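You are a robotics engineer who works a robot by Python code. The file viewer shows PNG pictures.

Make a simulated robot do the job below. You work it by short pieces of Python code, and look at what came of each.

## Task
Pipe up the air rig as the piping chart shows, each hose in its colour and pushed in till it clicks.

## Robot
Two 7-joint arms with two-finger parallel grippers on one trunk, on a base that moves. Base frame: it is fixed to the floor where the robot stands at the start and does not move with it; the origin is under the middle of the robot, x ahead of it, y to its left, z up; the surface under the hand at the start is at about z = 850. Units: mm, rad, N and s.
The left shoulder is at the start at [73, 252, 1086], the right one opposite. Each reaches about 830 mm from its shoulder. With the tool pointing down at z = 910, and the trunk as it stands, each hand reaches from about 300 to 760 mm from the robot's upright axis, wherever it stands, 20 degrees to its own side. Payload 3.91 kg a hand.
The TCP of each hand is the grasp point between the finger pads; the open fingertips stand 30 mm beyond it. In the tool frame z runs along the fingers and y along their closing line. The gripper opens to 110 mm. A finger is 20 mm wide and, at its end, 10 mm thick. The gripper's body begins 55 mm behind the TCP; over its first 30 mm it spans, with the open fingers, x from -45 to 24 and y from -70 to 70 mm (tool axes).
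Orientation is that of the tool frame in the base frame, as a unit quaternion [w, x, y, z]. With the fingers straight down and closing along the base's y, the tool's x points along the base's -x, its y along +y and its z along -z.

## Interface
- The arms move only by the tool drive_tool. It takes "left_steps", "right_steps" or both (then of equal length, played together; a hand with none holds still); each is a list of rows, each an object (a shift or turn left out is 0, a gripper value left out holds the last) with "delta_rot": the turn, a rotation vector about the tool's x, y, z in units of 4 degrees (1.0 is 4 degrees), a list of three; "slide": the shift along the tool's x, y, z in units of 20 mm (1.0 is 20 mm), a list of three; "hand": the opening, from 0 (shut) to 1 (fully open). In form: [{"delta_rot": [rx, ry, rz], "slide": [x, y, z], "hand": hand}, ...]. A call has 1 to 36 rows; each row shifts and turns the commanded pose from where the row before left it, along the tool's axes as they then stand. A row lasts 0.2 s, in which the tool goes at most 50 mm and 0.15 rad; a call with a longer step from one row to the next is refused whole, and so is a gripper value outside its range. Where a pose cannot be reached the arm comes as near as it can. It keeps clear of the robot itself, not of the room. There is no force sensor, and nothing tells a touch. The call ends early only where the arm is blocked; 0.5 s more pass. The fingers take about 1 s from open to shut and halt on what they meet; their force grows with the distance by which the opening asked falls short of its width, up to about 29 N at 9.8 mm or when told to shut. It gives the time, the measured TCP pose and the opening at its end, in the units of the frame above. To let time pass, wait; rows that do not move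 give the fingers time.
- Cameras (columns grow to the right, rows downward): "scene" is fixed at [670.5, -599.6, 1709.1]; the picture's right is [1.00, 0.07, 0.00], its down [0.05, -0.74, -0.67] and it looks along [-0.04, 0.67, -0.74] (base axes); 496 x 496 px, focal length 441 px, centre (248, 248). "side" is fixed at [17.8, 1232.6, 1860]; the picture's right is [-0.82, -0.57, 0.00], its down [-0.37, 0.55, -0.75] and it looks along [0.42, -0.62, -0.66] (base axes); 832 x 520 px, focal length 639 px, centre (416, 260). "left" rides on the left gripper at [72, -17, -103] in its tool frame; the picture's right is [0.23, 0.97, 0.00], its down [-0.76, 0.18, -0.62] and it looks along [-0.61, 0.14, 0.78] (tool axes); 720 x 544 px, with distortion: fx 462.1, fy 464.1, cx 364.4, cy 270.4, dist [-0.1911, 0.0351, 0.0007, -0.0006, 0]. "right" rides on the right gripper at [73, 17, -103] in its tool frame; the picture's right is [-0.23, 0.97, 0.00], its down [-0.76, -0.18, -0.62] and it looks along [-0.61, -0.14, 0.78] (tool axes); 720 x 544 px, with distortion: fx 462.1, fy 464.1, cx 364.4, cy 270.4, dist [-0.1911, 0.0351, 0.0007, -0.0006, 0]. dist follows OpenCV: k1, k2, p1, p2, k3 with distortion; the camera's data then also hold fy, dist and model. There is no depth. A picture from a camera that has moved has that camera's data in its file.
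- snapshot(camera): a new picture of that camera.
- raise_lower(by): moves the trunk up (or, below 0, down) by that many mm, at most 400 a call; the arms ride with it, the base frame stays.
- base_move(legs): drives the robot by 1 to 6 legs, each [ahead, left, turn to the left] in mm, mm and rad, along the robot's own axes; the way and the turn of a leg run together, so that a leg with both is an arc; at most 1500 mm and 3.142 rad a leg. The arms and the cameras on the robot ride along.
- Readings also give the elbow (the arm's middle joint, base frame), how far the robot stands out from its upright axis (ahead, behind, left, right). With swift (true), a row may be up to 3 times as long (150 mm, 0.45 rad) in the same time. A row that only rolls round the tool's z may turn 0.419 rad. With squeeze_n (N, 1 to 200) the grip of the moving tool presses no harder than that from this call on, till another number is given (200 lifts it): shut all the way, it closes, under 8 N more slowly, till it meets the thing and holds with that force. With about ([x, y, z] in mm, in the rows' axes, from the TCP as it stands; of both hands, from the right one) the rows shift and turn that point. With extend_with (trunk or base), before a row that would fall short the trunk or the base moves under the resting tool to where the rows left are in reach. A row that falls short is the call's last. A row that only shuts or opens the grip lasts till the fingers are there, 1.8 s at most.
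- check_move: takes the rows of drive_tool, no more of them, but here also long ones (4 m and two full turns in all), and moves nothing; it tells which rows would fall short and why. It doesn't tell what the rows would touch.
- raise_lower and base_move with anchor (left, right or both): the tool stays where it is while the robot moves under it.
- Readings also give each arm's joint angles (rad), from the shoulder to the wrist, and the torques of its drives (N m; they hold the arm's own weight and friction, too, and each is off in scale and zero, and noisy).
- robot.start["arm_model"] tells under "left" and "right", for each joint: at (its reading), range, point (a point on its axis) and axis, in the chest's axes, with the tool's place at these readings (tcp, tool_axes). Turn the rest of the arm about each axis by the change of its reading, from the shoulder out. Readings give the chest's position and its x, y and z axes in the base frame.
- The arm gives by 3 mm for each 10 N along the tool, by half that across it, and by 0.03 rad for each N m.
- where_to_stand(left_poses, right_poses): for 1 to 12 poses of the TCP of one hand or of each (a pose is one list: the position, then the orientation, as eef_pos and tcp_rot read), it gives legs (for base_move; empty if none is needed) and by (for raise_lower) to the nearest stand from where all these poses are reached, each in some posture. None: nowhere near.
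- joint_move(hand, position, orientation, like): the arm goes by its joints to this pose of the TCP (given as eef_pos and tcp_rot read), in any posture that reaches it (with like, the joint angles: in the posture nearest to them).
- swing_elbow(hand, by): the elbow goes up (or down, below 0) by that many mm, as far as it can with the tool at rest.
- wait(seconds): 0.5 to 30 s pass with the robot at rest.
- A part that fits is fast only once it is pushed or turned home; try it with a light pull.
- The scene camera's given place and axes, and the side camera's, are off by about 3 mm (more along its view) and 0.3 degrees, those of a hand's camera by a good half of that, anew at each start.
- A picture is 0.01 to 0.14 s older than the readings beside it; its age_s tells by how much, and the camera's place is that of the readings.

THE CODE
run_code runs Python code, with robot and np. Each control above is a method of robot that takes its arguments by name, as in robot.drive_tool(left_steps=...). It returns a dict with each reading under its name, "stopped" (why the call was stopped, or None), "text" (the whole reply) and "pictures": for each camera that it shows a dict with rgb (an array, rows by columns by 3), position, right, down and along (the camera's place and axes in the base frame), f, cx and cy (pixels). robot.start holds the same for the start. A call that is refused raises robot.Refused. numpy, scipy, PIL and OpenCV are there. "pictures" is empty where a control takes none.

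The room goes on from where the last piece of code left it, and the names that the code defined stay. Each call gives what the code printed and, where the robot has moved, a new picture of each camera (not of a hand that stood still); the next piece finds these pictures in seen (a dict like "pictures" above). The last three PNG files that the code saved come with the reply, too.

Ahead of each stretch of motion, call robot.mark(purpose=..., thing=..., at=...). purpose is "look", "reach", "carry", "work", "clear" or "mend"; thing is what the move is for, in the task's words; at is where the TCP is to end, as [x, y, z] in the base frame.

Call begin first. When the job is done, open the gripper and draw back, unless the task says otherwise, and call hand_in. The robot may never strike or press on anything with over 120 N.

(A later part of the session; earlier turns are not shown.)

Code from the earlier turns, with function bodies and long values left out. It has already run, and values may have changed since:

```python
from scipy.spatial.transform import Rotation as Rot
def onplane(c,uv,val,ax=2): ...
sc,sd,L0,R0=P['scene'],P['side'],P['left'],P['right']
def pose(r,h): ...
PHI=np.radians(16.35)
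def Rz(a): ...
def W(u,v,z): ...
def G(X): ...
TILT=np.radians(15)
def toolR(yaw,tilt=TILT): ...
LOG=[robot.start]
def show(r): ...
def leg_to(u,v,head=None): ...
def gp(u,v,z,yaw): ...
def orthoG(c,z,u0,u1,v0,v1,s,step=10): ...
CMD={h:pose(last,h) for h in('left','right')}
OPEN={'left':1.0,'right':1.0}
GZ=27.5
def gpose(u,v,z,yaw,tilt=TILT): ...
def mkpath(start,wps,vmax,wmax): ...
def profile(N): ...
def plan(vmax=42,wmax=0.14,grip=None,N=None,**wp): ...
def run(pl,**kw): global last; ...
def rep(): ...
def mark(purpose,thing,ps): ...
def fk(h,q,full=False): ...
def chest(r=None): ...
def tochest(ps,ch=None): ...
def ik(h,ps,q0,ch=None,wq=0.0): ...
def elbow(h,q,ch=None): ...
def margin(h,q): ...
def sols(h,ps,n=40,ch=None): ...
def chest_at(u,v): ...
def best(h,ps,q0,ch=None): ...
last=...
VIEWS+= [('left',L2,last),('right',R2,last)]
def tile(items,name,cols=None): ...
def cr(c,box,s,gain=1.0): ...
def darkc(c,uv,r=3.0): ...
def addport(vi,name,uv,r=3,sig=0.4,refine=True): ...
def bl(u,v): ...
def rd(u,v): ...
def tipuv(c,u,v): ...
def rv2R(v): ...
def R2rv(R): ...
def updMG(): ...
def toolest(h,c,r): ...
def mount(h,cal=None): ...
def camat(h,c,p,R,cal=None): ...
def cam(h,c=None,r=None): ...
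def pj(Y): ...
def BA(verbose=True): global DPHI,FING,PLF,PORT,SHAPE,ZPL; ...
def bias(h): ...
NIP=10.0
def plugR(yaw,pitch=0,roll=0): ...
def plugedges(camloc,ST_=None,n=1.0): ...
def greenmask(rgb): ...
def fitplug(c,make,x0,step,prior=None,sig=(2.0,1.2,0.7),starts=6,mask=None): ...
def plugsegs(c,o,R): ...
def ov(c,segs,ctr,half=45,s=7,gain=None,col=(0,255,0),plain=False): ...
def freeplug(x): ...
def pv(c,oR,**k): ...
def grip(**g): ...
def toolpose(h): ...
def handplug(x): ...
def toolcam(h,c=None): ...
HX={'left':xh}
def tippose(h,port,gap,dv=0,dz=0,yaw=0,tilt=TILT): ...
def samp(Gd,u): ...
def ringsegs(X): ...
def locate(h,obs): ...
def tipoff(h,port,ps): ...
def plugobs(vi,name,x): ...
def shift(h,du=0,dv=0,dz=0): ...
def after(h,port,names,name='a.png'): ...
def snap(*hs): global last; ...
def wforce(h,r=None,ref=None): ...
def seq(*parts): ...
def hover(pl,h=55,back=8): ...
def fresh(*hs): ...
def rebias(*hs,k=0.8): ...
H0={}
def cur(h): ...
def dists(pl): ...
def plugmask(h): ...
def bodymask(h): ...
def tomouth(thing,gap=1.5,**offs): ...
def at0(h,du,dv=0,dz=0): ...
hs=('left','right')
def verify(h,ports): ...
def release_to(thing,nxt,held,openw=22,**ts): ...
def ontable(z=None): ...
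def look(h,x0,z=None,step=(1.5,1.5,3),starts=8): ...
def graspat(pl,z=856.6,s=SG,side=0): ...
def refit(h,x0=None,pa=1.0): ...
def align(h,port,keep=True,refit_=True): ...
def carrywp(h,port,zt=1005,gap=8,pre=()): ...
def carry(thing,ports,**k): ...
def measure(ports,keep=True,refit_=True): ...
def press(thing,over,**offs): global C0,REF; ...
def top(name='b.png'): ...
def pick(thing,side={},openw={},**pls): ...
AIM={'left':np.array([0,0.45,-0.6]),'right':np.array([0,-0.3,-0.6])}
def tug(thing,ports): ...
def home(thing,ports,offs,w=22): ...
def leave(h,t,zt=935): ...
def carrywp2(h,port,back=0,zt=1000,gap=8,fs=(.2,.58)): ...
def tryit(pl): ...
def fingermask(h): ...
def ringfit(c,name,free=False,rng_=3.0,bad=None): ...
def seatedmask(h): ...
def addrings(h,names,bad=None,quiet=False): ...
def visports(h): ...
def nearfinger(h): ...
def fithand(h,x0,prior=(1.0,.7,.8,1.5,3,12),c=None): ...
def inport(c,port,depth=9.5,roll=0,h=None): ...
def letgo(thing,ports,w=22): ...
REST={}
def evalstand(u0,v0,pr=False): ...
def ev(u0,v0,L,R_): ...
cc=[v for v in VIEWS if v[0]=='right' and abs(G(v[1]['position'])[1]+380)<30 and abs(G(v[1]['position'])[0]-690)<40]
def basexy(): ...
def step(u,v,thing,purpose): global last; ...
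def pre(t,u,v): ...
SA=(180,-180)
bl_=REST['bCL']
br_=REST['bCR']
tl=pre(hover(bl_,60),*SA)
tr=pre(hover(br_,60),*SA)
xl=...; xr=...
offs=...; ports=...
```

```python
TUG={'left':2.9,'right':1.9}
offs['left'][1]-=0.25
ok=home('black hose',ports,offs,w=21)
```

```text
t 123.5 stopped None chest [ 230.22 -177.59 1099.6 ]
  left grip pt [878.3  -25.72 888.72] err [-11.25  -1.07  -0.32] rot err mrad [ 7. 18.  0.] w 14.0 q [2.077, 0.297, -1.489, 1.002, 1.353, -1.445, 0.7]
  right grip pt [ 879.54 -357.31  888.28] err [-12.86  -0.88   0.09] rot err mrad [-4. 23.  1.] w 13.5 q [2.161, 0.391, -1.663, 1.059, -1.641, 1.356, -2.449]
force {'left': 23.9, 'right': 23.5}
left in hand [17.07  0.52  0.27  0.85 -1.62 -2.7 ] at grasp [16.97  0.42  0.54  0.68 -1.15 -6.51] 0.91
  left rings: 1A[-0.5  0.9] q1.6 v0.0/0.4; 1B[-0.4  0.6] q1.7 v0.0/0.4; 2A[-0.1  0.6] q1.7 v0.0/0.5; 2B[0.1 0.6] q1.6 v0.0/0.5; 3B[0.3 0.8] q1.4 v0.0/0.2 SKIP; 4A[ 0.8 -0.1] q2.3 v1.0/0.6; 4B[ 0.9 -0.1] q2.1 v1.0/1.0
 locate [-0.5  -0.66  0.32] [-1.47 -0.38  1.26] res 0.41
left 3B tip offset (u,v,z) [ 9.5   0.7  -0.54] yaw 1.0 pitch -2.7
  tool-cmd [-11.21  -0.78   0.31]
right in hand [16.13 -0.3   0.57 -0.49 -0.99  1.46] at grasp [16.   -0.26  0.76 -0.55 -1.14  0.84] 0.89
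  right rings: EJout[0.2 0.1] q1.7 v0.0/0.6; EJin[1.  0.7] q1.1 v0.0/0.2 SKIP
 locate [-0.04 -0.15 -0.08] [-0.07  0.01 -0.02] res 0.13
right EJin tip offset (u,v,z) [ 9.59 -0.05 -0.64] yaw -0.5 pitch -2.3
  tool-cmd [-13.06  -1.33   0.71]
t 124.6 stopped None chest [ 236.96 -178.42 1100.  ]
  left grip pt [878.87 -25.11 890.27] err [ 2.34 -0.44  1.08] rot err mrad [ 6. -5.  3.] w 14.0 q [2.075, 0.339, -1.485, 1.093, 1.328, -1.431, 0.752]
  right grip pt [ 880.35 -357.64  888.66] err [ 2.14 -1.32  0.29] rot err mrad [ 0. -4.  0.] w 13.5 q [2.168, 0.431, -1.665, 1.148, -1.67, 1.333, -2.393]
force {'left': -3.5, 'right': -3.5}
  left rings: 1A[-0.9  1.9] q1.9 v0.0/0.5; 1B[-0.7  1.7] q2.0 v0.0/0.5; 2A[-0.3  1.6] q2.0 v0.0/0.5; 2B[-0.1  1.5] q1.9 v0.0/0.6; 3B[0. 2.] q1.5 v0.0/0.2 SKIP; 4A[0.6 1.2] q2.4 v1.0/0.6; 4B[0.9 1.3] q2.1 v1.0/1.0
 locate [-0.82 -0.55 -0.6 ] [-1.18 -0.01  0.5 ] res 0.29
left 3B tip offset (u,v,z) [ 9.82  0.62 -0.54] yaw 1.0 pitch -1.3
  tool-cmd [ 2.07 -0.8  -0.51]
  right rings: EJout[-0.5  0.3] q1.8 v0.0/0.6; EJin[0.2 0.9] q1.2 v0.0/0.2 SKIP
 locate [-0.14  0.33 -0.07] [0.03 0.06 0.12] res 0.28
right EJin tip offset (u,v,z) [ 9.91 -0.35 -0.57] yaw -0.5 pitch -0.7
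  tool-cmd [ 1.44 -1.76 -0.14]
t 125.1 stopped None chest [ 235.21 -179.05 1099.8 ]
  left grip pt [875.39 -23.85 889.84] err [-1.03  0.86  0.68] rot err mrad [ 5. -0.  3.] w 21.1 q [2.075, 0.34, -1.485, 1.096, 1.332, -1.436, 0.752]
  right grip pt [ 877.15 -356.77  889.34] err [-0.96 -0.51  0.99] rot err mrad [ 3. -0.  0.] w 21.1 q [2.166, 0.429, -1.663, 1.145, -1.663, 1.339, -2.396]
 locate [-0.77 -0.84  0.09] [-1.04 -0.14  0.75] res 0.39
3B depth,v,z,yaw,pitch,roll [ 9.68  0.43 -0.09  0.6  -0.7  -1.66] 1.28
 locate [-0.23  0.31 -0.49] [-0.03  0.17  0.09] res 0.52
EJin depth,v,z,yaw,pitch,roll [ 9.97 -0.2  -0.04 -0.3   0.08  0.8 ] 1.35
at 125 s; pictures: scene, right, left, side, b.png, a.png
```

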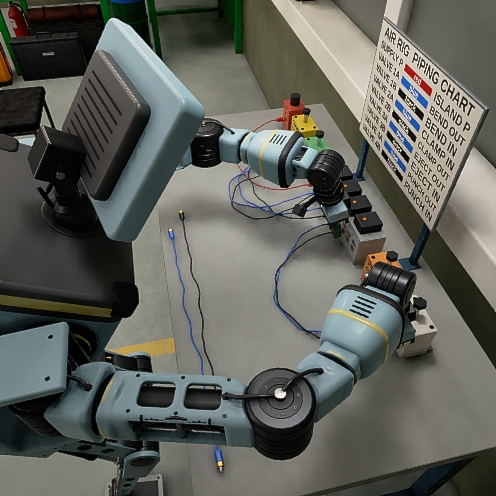

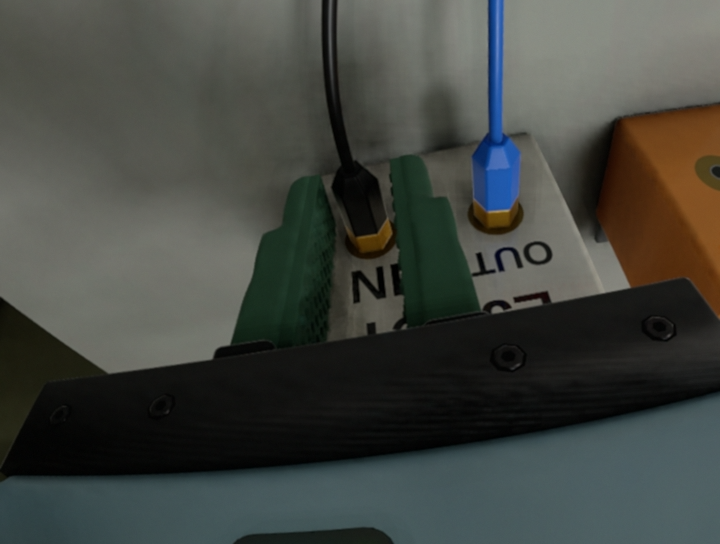

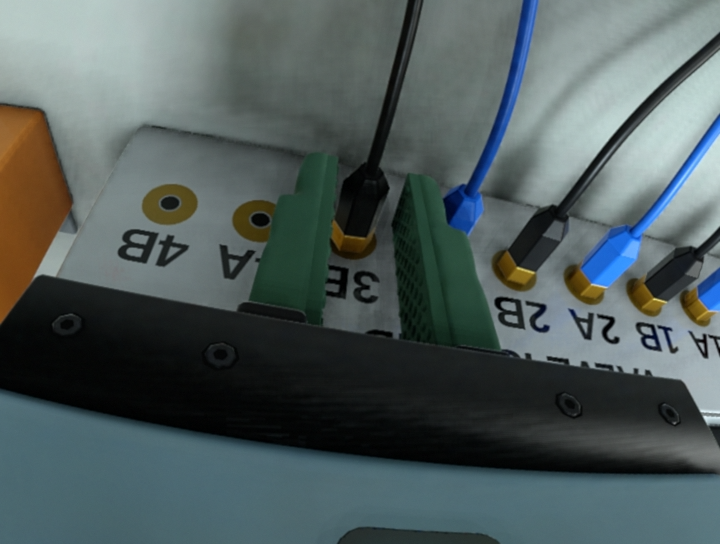

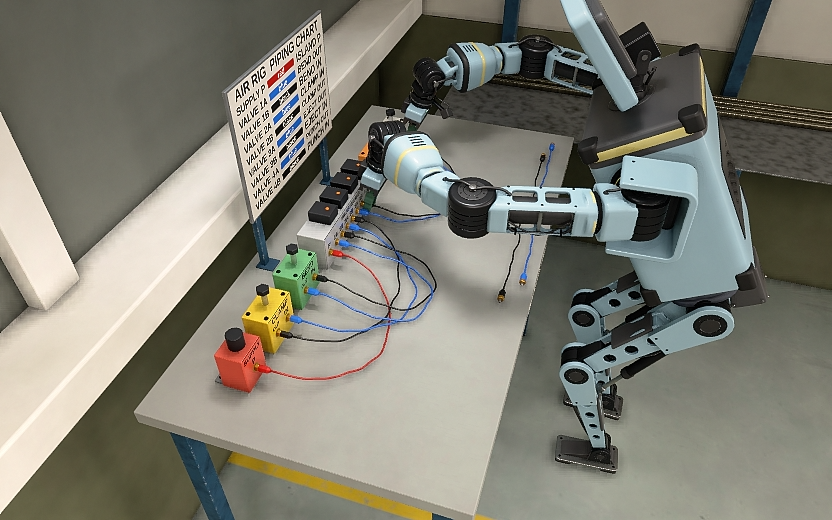

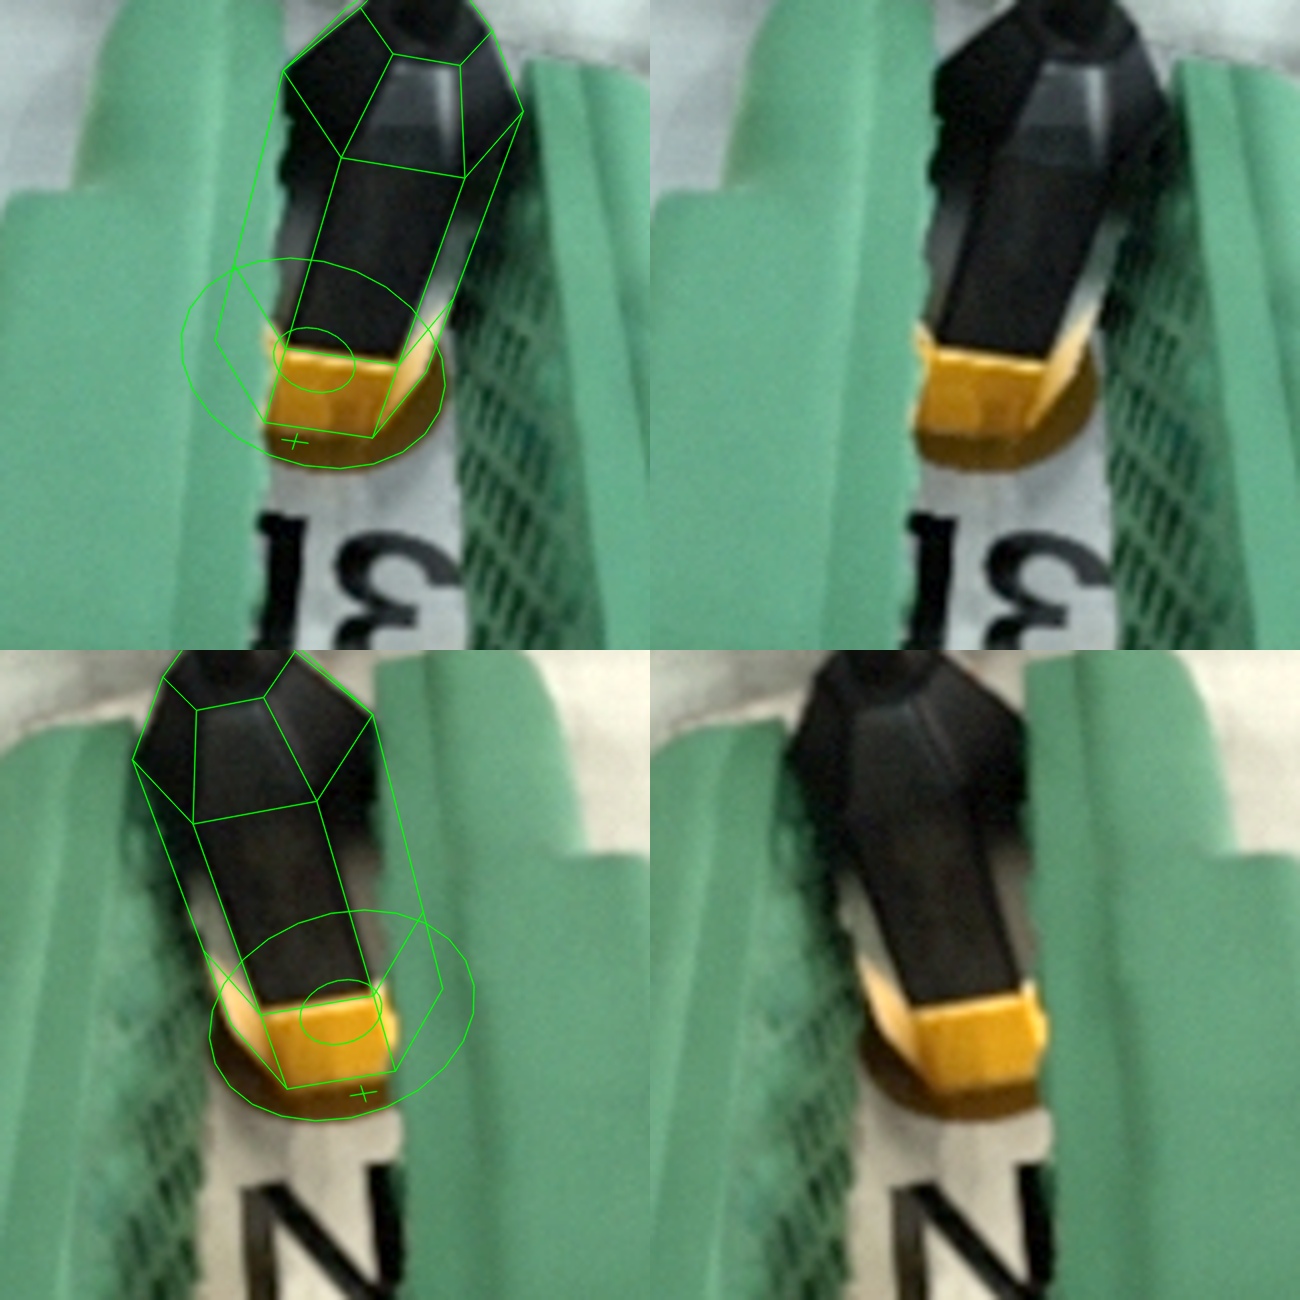

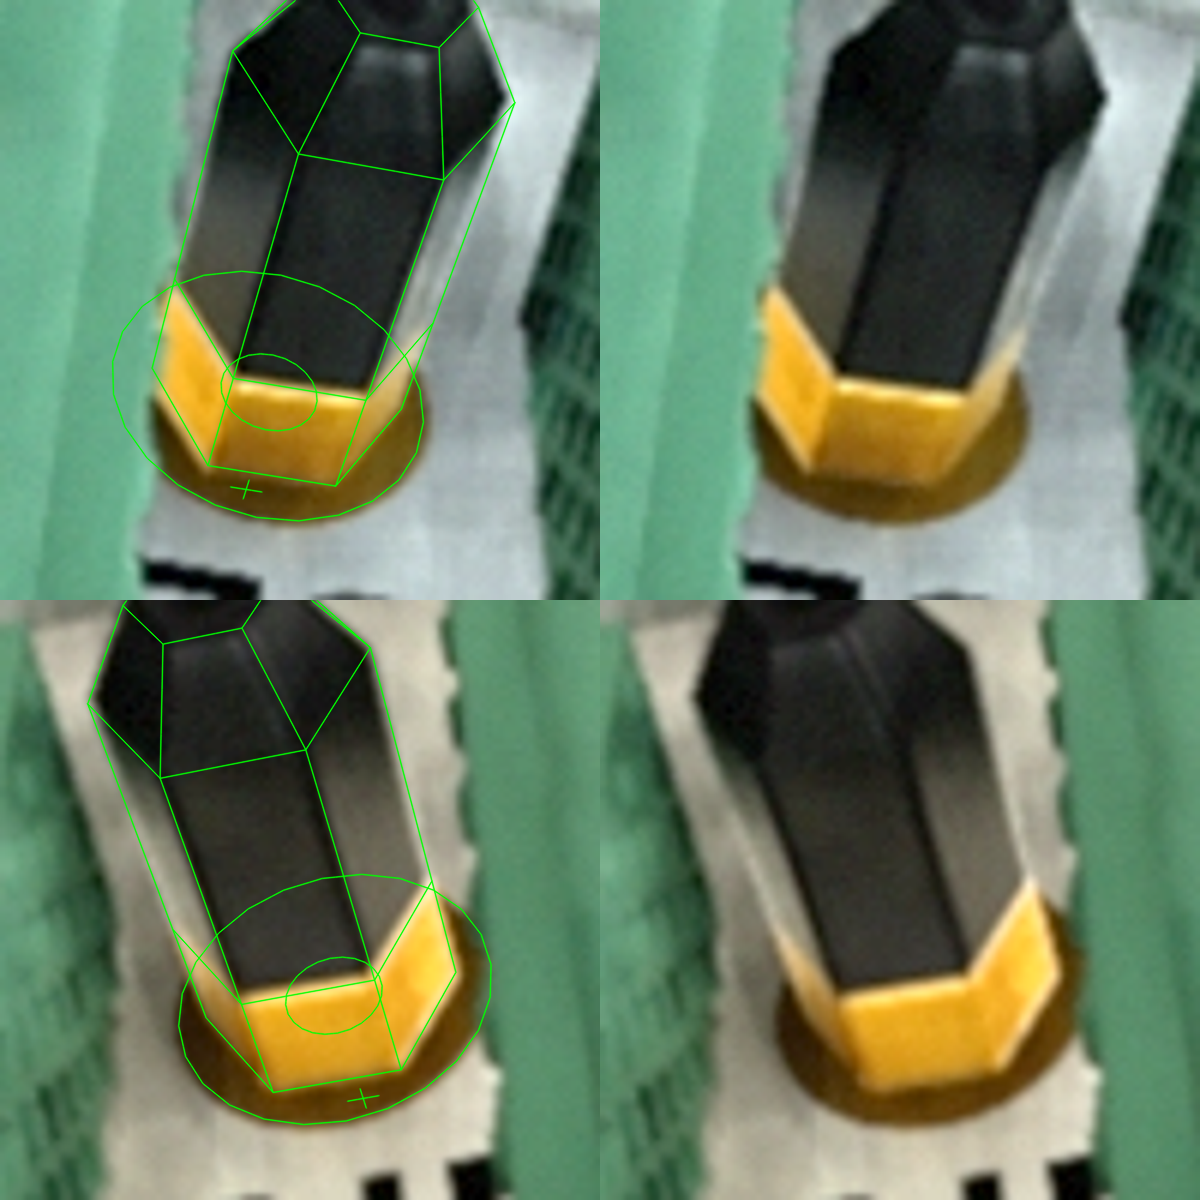

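```python
for h in hs: print(h, cur(h), OPEN)
print(basexy())
print(REST, AIM, TUG, HX, H0)
top()
```

```text
left [876.41 -24.85 889.16   0.01] {'left': 0.19090909090909092, 'right': 0.19090909090909092}
right [ 878.1  -356.34  888.35    0.01] {'left': 0.19090909090909092, 'right': 0.19090909090909092}
[ 178.58 -179.53    0.  ]
{'b1L': array([541.86, 605.96,  94.28]), 'b1R': array([582.6 , -12.33, -85.52]), 'bCL': array([526.59, 300.6 ,  89.98]), 'bDL': array([489.81, 171.67,  90.02]), 'bCR': array([ 526.84, -319.28,  -91.57]), 'bDR': array([ 498.21, -448.37,  -74.35]), 'b4R': array([ 480.69, -510.25,  -87.61])} {'left': array([ 0.  ,  0.45, -0.6 ]), 'right': array([ 0. , -0.3, -0.6])} {'left': 2.9, 'right': 1.9} {'left': array([17.07,  0.52,  0.27,  0.85, -1.62, -2.7 ]), 'right': array([16.13, -0.3 ,  0.57, -0.49, -0.99,  1.46])} {'left': array([16.97,  0.42,  0.54,  0.68, -1.15, -6.51]), 'right': array([16.  , -0.26,  0.76, -0.55, -1.14,  0.84])}
at 125 s; pictures: b.png
```

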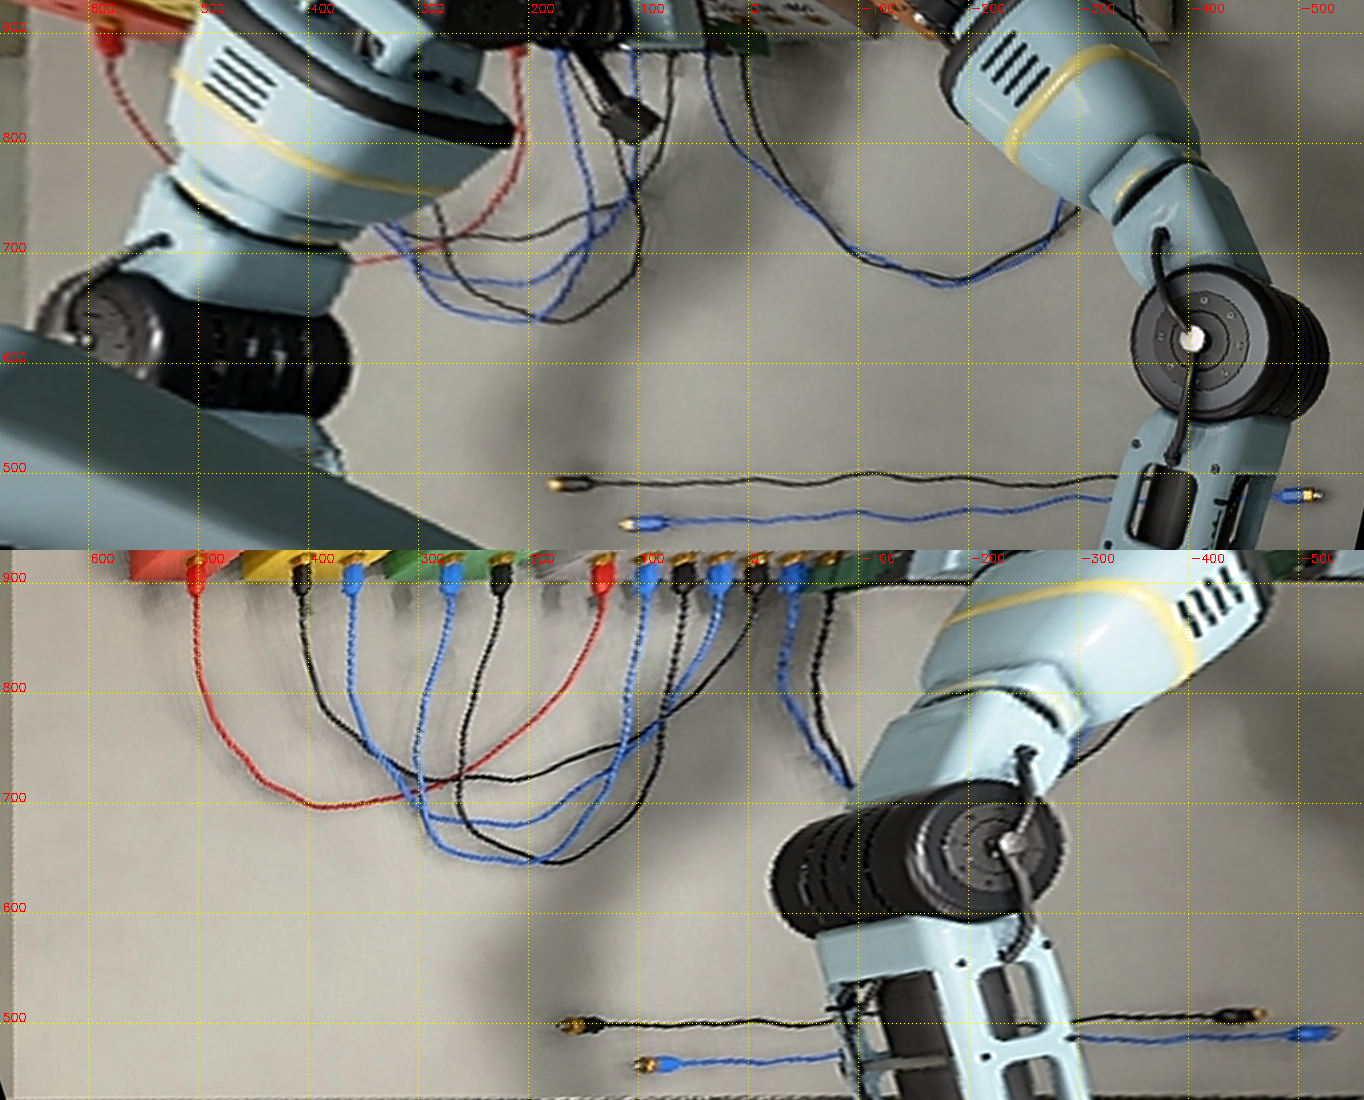

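```python
bl=np.array([489.8,171.7,90.]); br=np.array([497.5,-446,-90.]); S=(120,-180)
TH='black hose for 4B to PUNCH IN'
ok=release_to('black hose 3B to EJECT IN',TH,[],left=pre(hover(bl,60),*S),right=pre(hover(br,60),*S))
if ok is not False:
    step(*S,TH,'reach')
    xl,a=look('left',bl); xr,b=look('right',br); tile([a,b],'c.png')
```

```text
every row is in reach
t 128.6 stopped None chest [ 234.98 -178.05 1101.3 ]
  left grip pt [547.31 146.82 916.24] err [-1.13 -0.86 -0.36] rot err mrad [ 0. -2. -2.] w 32.3 q [2.169, 1.145, -1.518, 2.36, 1.574, -1.878, 2.761]
  right grip pt [ 553.9  -423.02  915.83] err [-2.27 -2.01 -0.76] rot err mrad [ 1. -2.  4.] w 32.0 q [2.314, 0.888, -1.679, 2.334, -1.47, 1.78, -0.131]
base [ 122.45 -180.47    0.  ] [168.3, -138.7, 0.298] None
t 129.9 stopped None chest [ 175.63 -179.29 1102.9 ]
  left grip pt [487.93 147.25 916.44] err [-0.98 -0.01  0.38] rot err mrad [ 0.  1. -1.] w 32.3 q [2.169, 1.145, -1.518, 2.36, 1.574, -1.878, 2.759]
  right grip pt [ 496.04 -423.41  915.86] err [-0.6  -0.23 -0.43] rot err mrad [-1. -0.  0.] w 32.0 q [2.314, 0.887, -1.679, 2.332, -1.47, 1.78, -0.133]
left plug [490.86 171.31  90.24  -5.53] 1.59
right plug [ 497.41 -449.28  -88.32    4.14] 1.29
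at 130 s; pictures: scene, right, left, side, c.png
```

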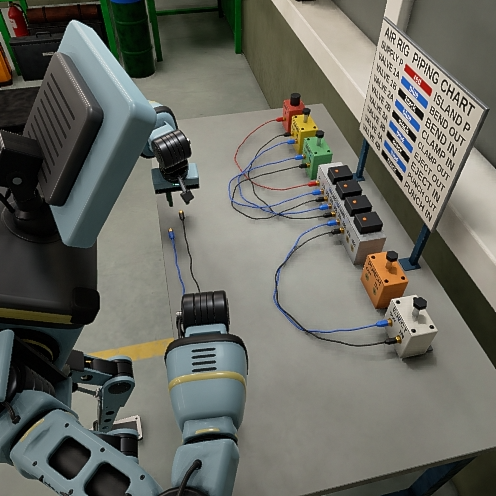

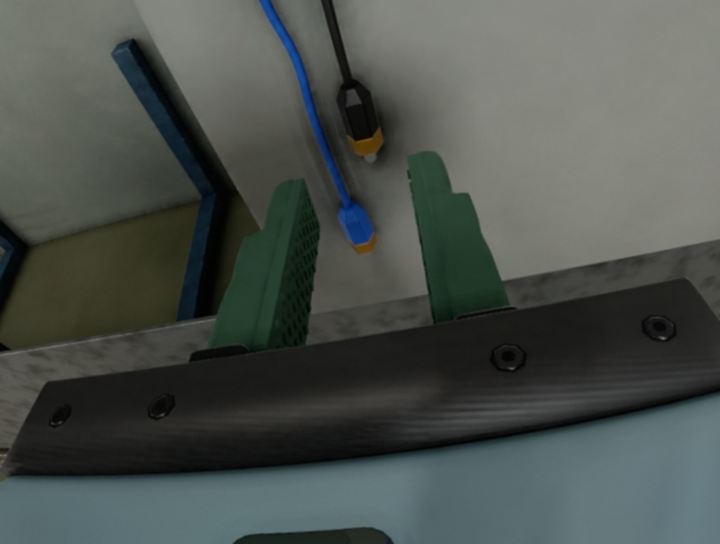

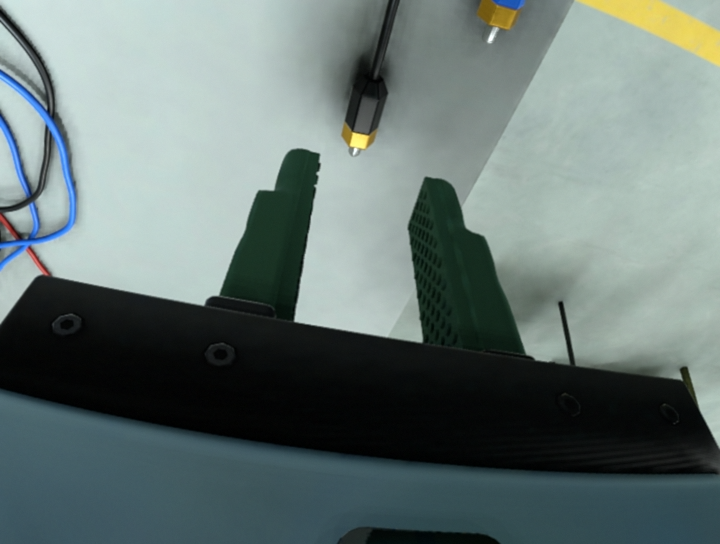

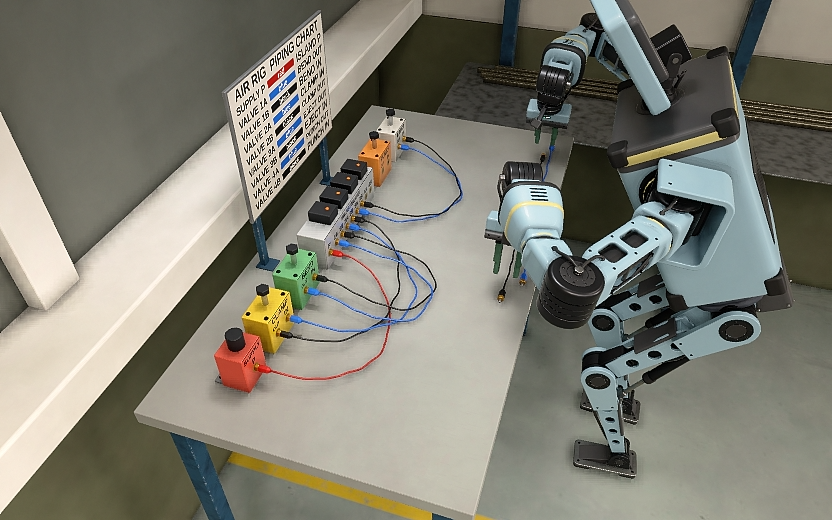

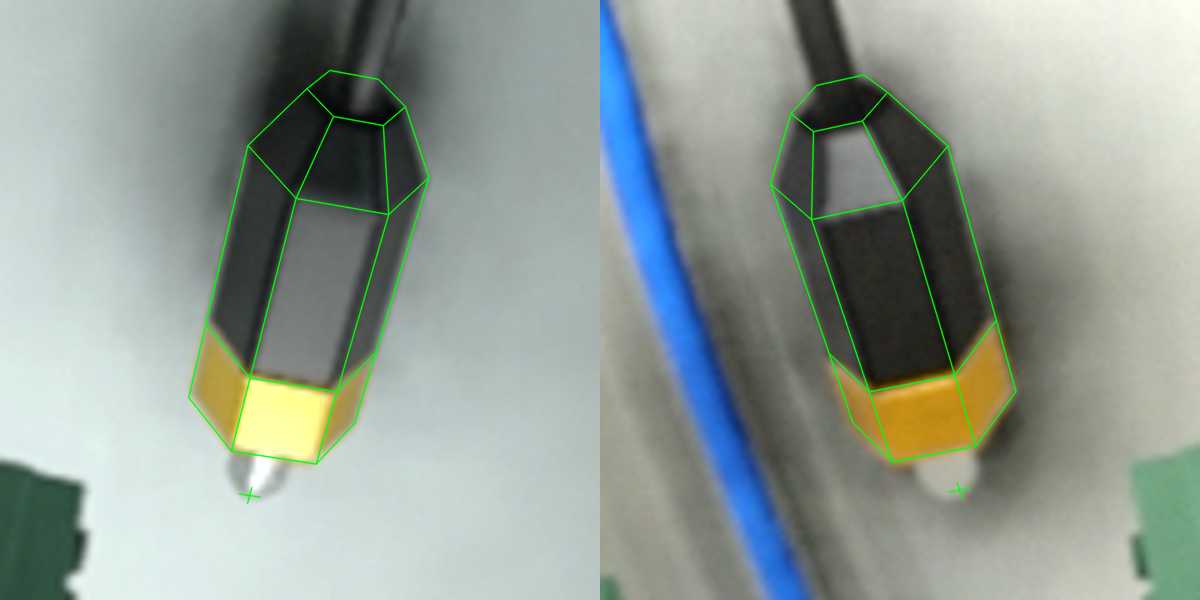

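```python
im=orthoG(cam('right'),852,450,530,-540,-370,7,10)
x4r,b=look('right',[481,-510,-88]); 
tile([im,b],'c.png',1)
```

```text
right plug [ 481.33 -508.35  -83.75   -2.64] 1.17
at 130 s; pictures: c.png
```

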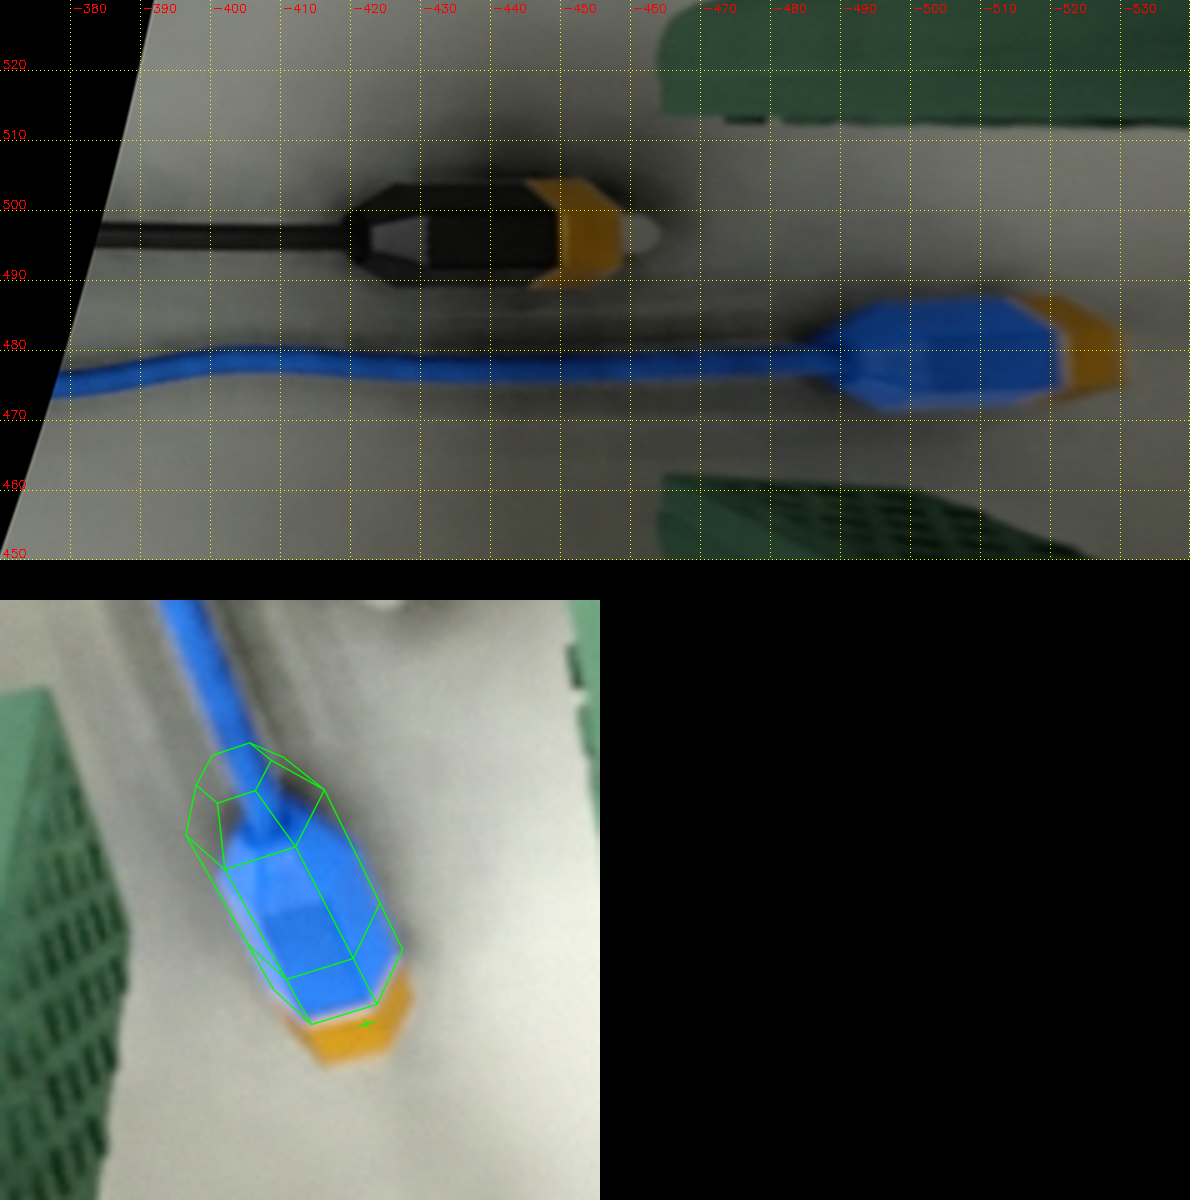

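```python
xr[2]=-89.2; xr[0]=497.2
ok=pick(TH,side={'right':5},openw={'right':23,'left':28},left=xl,right=xr); print(ok)
```

```text
every row is in reach
t 132.2 stopped None chest [ 175.78 -179.13 1102.8 ]
  left grip pt [492.12 156.03 856.25] err [1.25 1.17 0.44] rot err mrad [2. 1. 4.] w 13.8 q [2.032, 1.164, -1.587, 2.346, 1.395, -1.778, 2.742]
  right grip pt [ 499.43 -432.18  856.82] err [-2.34  0.55  1.04] rot err mrad [2. 8. 2.] w 14.0 q [2.185, 0.915, -1.751, 2.321, -1.646, 1.71, -0.173]
left expected in hand [15.25  1.33  1.72  0.    0.    0.  ]
left in hand [16.77  0.24  1.31  0.76 -1.5  -3.79] 0.92
right expected in hand [16.54 -3.5  -0.32  0.    0.    0.  ]
right in hand [15.71 -0.19 -0.75 -0.3  -0.84 -8.6 ] 0.81
True
at 132 s; pictures: scene, right, left, side, c.png
```

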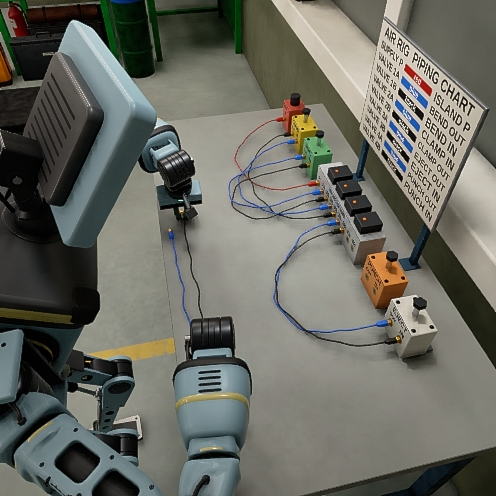

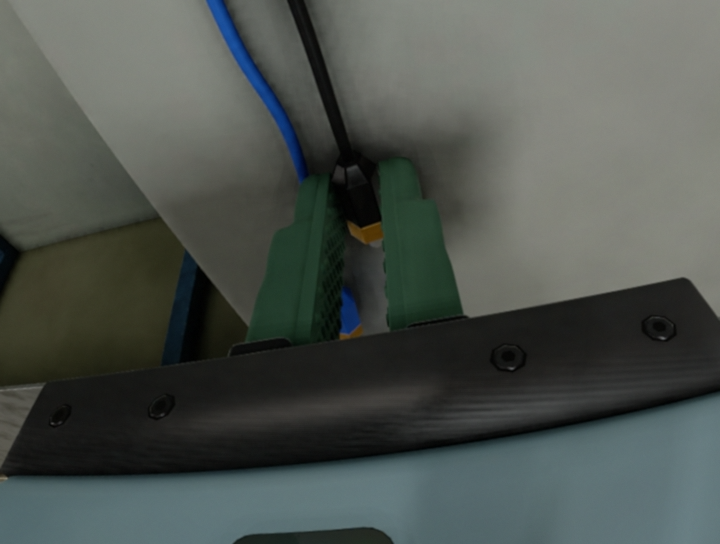

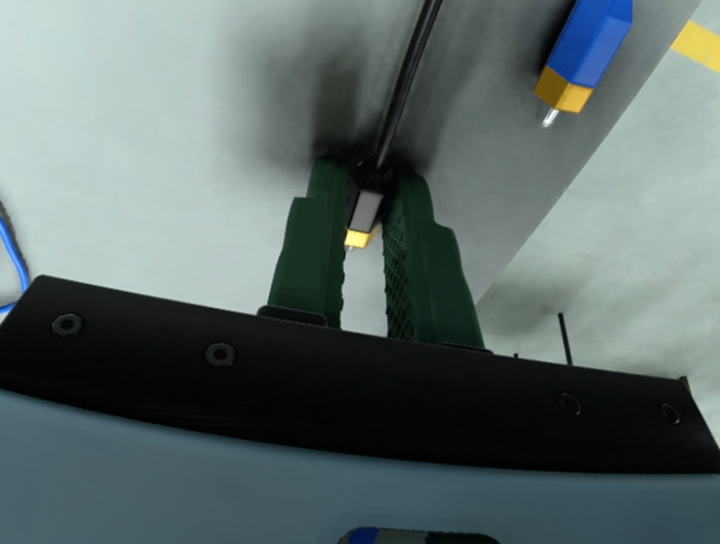

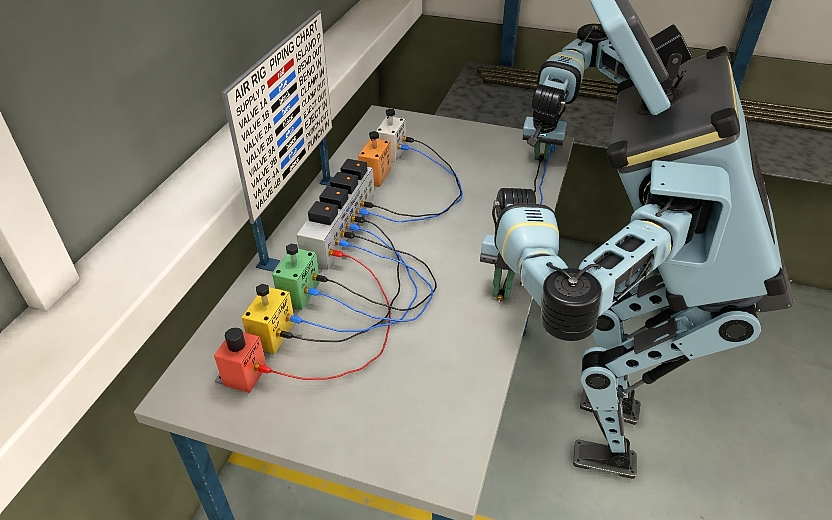

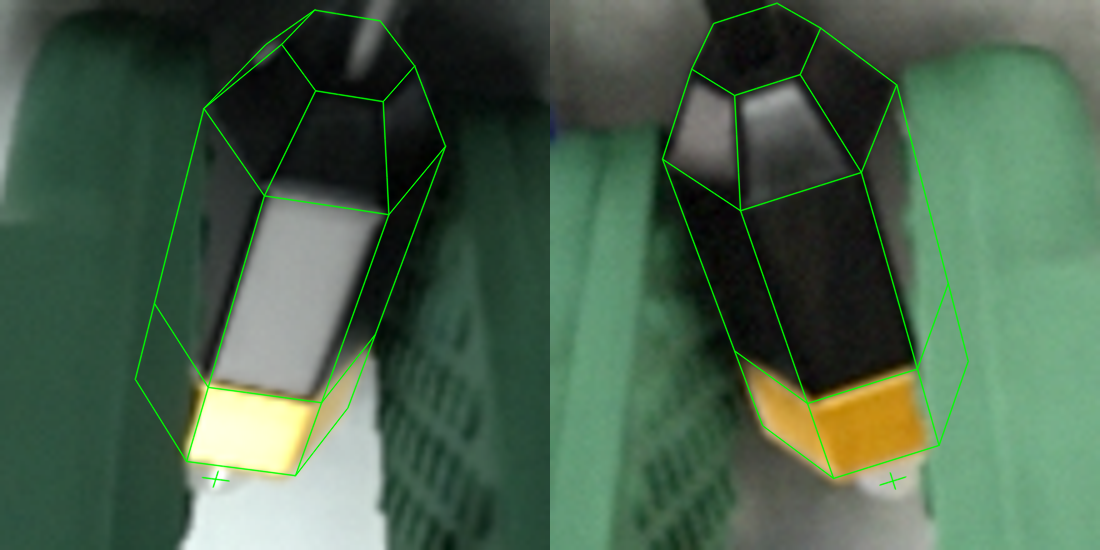

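```python
ROLL={'left':-8.,'right':8.}
def rollR(yaw,deg): 
    a=np.radians(yaw); return Rot.from_rotvec(W(np.cos(a),np.sin(a),0)*np.radians(deg)).as_matrix()
def gposeR(u,v,z,yaw,roll):
    R=rollR(yaw,roll)@toolR(PHI+np.radians(yaw),TILT); return W(u,v,z)-R@[0,0,GZ],R
def tipposeR(h,port,gap,roll):
    R=rollR(0,roll)@toolR(PHI+DPHI,TILT); o,Rp=handplug(HX[h]); tip=o+NIP*Rp[:,0]
    return W(*(PORT[port]+[-gap,0,0]))-R@tip,R
def carrywp3(h,port,a=None,zt=1000,gap=8,fs=(.2,.58),lift=True):
    a=cur(h) if a is None else a; pv_=PORT[port][1]; dv=pv_-a[1]; inw=-1 if h=='left' else 1; r=ROLL[h]; u0=a[0]
    wp=[gpose(a[0]+2,a[1]+inw*6,a[2]+45,a[3]*0.94)] if lift else []
    return wp+[gposeR(u0+(812-u0)*.45,a[1]+dv*fs[0],zt-15,a[3]*0.66,r*.2),gposeR(812,a[1]+dv*fs[1],zt,a[3]*0.28,r*.6),gposeR(838,a[1]+dv*.98,935,a[3]*.02,r),gposeR(851,pv_,900,0,r),tipposeR(h,port,gap,r)]
ports={'left':'4B','right':'PUin'}
pl=plan(vmax=42,**{h:carrywp3(h,p) for h,p in ports.items()}); tryit(pl)
pl2=plan(vmax=42,**{h:carrywp3(h,p)+[tipposeR(h,p,-22,ROLL[h])] for h,p in ports.items()}); tryit(pl2)
def P7(t):
    q=Rot.from_matrix(t[1]).as_quat(); return [float(x) for x in np.r_[t[0],q[3],q[:3]]]
r=robot.where_to_stand(left_poses=[P7(tipposeR('left','4B',-22,-8))],right_poses=[P7(tipposeR('right','PUin',-22,8))]); print(r['text'])
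```

```text
rows 17 max dist 584.0 min 137.0
every row is in reach
rows 18 max dist 584.0 min 137.0
left hand would fall short: row 17, 18 (row 17: the arm is stretched; short by 7.0 mm and 0.0 rad; no clear posture reaches the last pose from here; it does with the base 100.0 mm ahead and 0.0 to the left; it does with the tool turned by [0.14, -0.506, 0.07] rad about the base axes; with extend_with the robot looks for a place from which the rows are in reach)
right hand would fall short: row 17, 18 (row 17: the arm is stretched; short by 11.0 mm and 0.0 rad; no clear posture reaches the last pose from here; it does with the base 100.0 mm ahead and 0.0 to the left; it does with the tool turned by [0.454, -0.262, 0.035] rad about the base axes; with extend_with the robot looks for a place from which the rows are in reach)
legs: [[150.0, 0.0, 0.0]]
by: 0.0
at 132 s; pictures: scene, side
```

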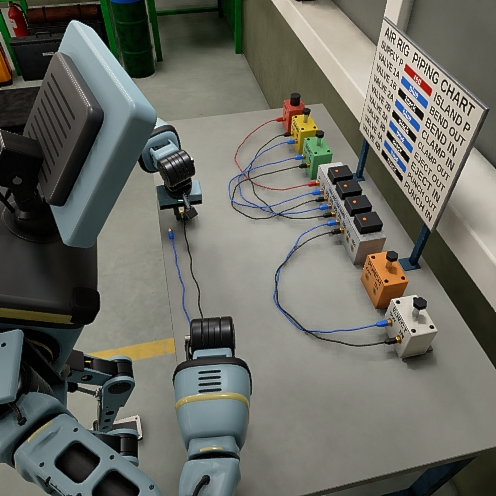

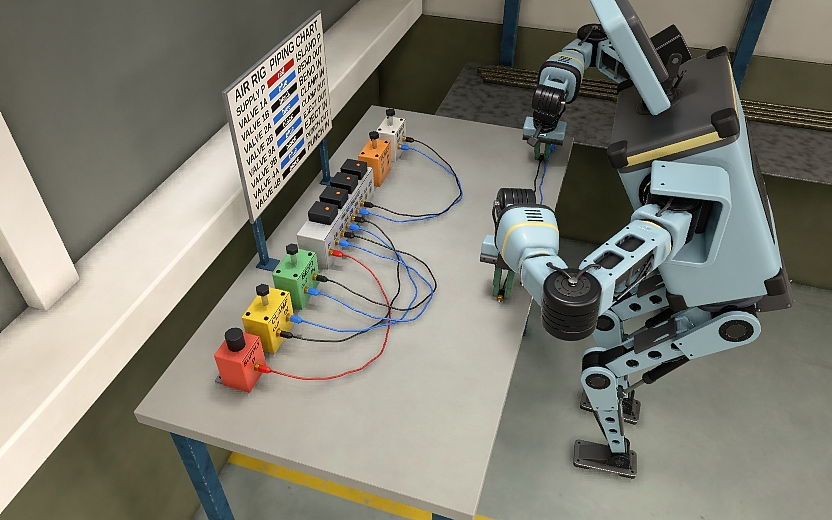

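```python
def liftwp(h):
    a=cur(h); inw=-1 if h=='left' else 1
    return [gpose(a[0]+2,a[1]+inw*2,a[2]+22,a[3]*0.99),gpose(a[0]+12,a[1]+inw*12,a[2]+70,a[3]*0.88)]
pl=plan(vmax=42,**{h:liftwp(h) for h in hs})
if tryit(pl):
    mark('carry',TH,pl[1]['left']); run(pl)
    step(200,-165,TH,'carry')
    for h in hs:
        xh,s,tc=refit(h); print(h,xh,s); HX[h]=xh
    pl=plan(vmax=42,**{h:carrywp3(h,p,lift=False,fs=(.25,.6)) for h,p in ports.items()}); tryit(pl); print(dists(pl))
    pl2=plan(vmax=42,**{h:carrywp3(h,p,lift=False,fs=(.25,.6))+[tipposeR(h,p,-22,ROLL[h])] for h,p in ports.items()}); tryit(pl2)
```

```text
rows 2 max dist 578.0 min 564.0
every row is in reach
t 133.1 stopped None chest [ 176.89 -177.47 1100.2 ]
  left grip pt [504.07 142.05 926.94] err [ 1.12 -0.78  1.14] rot err mrad [ 1. -1. -1.] w 13.8 q [2.194, 1.126, -1.504, 2.34, 1.56, -1.874, 2.567]
  right grip pt [ 514.42 -421.06  923.81] err [ 0.51 -0.37 -1.96] rot err mrad [3. 2. 0.] w 13.9 q [2.337, 0.883, -1.674, 2.306, -1.497, 1.773, -0.356]
base [ 198.31 -163.43    0.  ] [236.3, -101.0, 0.292] None
t 134.7 stopped None chest [ 255.42 -162.37 1101.2 ]
  left grip pt [580.06 157.38 926.44] err [-0.44  0.16  0.03] rot err mrad [-1.  1.  0.] w 13.8 q [2.194, 1.126, -1.504, 2.342, 1.56, -1.874, 2.571]
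  right grip pt [ 590.91 -406.51  923.81] err [ 0.48 -0.28 -0.75] rot err mrad [ 0. -1. -1.] w 13.9 q [2.335, 0.885, -1.676, 2.306, -1.499, 1.773, -0.356]
left [16.96  0.42  0.96  0.8  -2.06 -2.32] 1.1264095809084256
right [15.85 -0.15 -1.05 -0.34 -1.09 -4.4 ] 0.908112370404471
rows 14 max dist 553.0 min 137.0
every row is in reach
[[ 592.  151.  935.  601. -402.  934.  553.]
 [ 614.  138.  952.  622. -393.  951.  531.]
 [ 643.  121.  970.  649. -381.  969.  502.]
 [ 673.  103.  982.  677. -368.  981.  470.]
 [ 705.   83.  989.  707. -354.  988.  438.]
 [ 740.   63.  994.  743. -341.  993.  405.]
 [ 774.   42.  998.  777. -327.  997.  369.]
 [ 803.   19. 1000.  803. -310. 1000.  330.]
 [ 820.   -7.  997.  817. -288.  998.  282.]
 [ 826.  -41.  980.  825. -265.  982.  224.]
 [ 831.  -73.  955.  833. -241.  955.  168.]
 [ 843.  -87.  921.  842. -229.  920.  142.]
 [ 853.  -90.  897.  853. -227.  898.  138.]
 [ 861.  -90.  889.  862. -227.  891.  137.]]
rows 15 max dist 553.0 min 137.0
every row is in reach
at 136 s; pictures: scene, right, left, side
```

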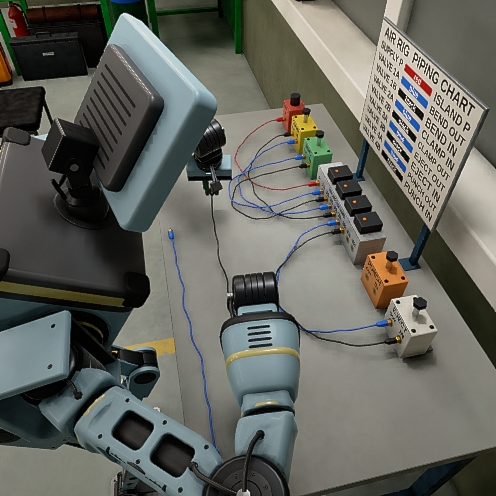

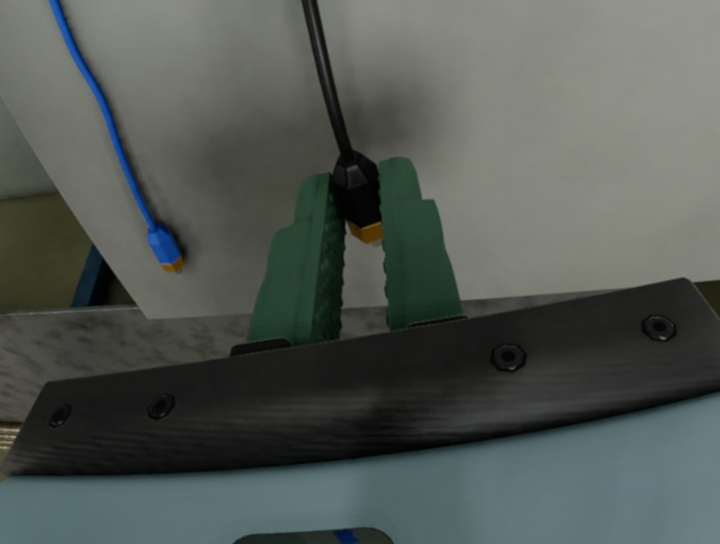

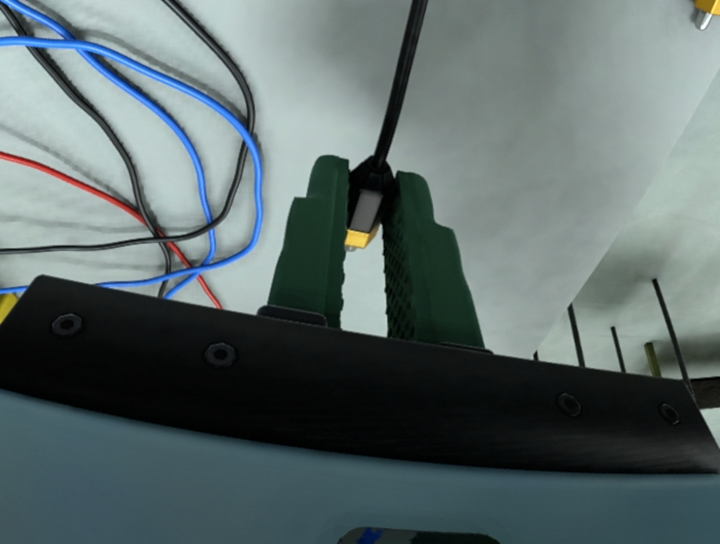

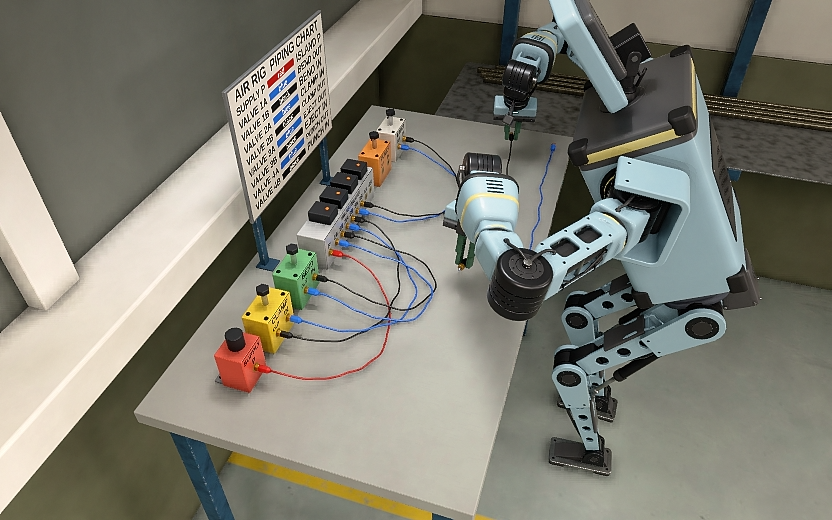

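```python
mark('carry',TH,pl[1]['left']); run(pl); fresh(*hs); offs=measure(ports)
```

```text
t 139.7 stopped None chest [ 254.08 -163.75 1100.2 ]
  left grip pt [861.19 -88.42 888.35] err [ 0.36  1.55 -0.43] rot err mrad [ 7.  2. -3.] w 13.8 q [2.066, 0.305, -1.487, 1.23, 1.388, -1.365, 0.937]
  right grip pt [ 862.92 -228.19  891.29] err [ 0.85 -0.63  0.69] rot err mrad [-4. -1. -2.] w 13.9 q [2.117, 0.316, -1.566, 1.244, -1.696, 1.321, -2.168]
left in hand [16.66  0.5   0.95  0.83 -2.11 -1.99] at grasp [16.77  0.24  1.31  0.76 -1.5  -3.79] 0.89
  left rings: 3A[0.2 0.3] q1.6 v0.0/0.5; 4A[-2.5 -2.5] q0.0 v0.0/0.0 SKIP; 4B[ 1.1 -0.4] q2.1 v0.4/0.4; PUout[-0.3 -0.5] q1.8 v1.0/1.0; PUin[-0.5 -0.5] q1.5 v1.0/0.9
 locate [ 0.75 -0.58 -0.29] [-0.03 -0.07  1.87] res 1.45
left 4B tip offset (u,v,z) [-7.05  1.1  -0.87] yaw 0.5 pitch -2.3
  tool-cmd [ 1.31  0.89 -0.74]
right in hand [15.78 -0.32 -0.89 -0.52 -0.97 -6.21] at grasp [15.71 -0.19 -0.75 -0.3  -0.84 -8.6 ] 0.81
  right rings: 4B[-0.3  0.5] q1.7 v1.0/0.8; PUout[-0.9  0.4] q1.6 v1.0/1.0; PUin[-0.9  0.4] q1.6 v0.5/0.4; EJout[0.3 0.6] q1.9 v0.0/0.6; EJin[0.6 0.8] q1.8 v0.0/0.5
 locate [-0.26  0.81 -0.26] [-1.67 -0.32 -2.59] res 1.15
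right PUin tip offset (u,v,z) [-7.71 -0.36  0.08] yaw -0.6 pitch -1.0
  tool-cmd [ 0.35  0.15 -0.05]
at 140 s; pictures: scene, right, left, side, a.png
```

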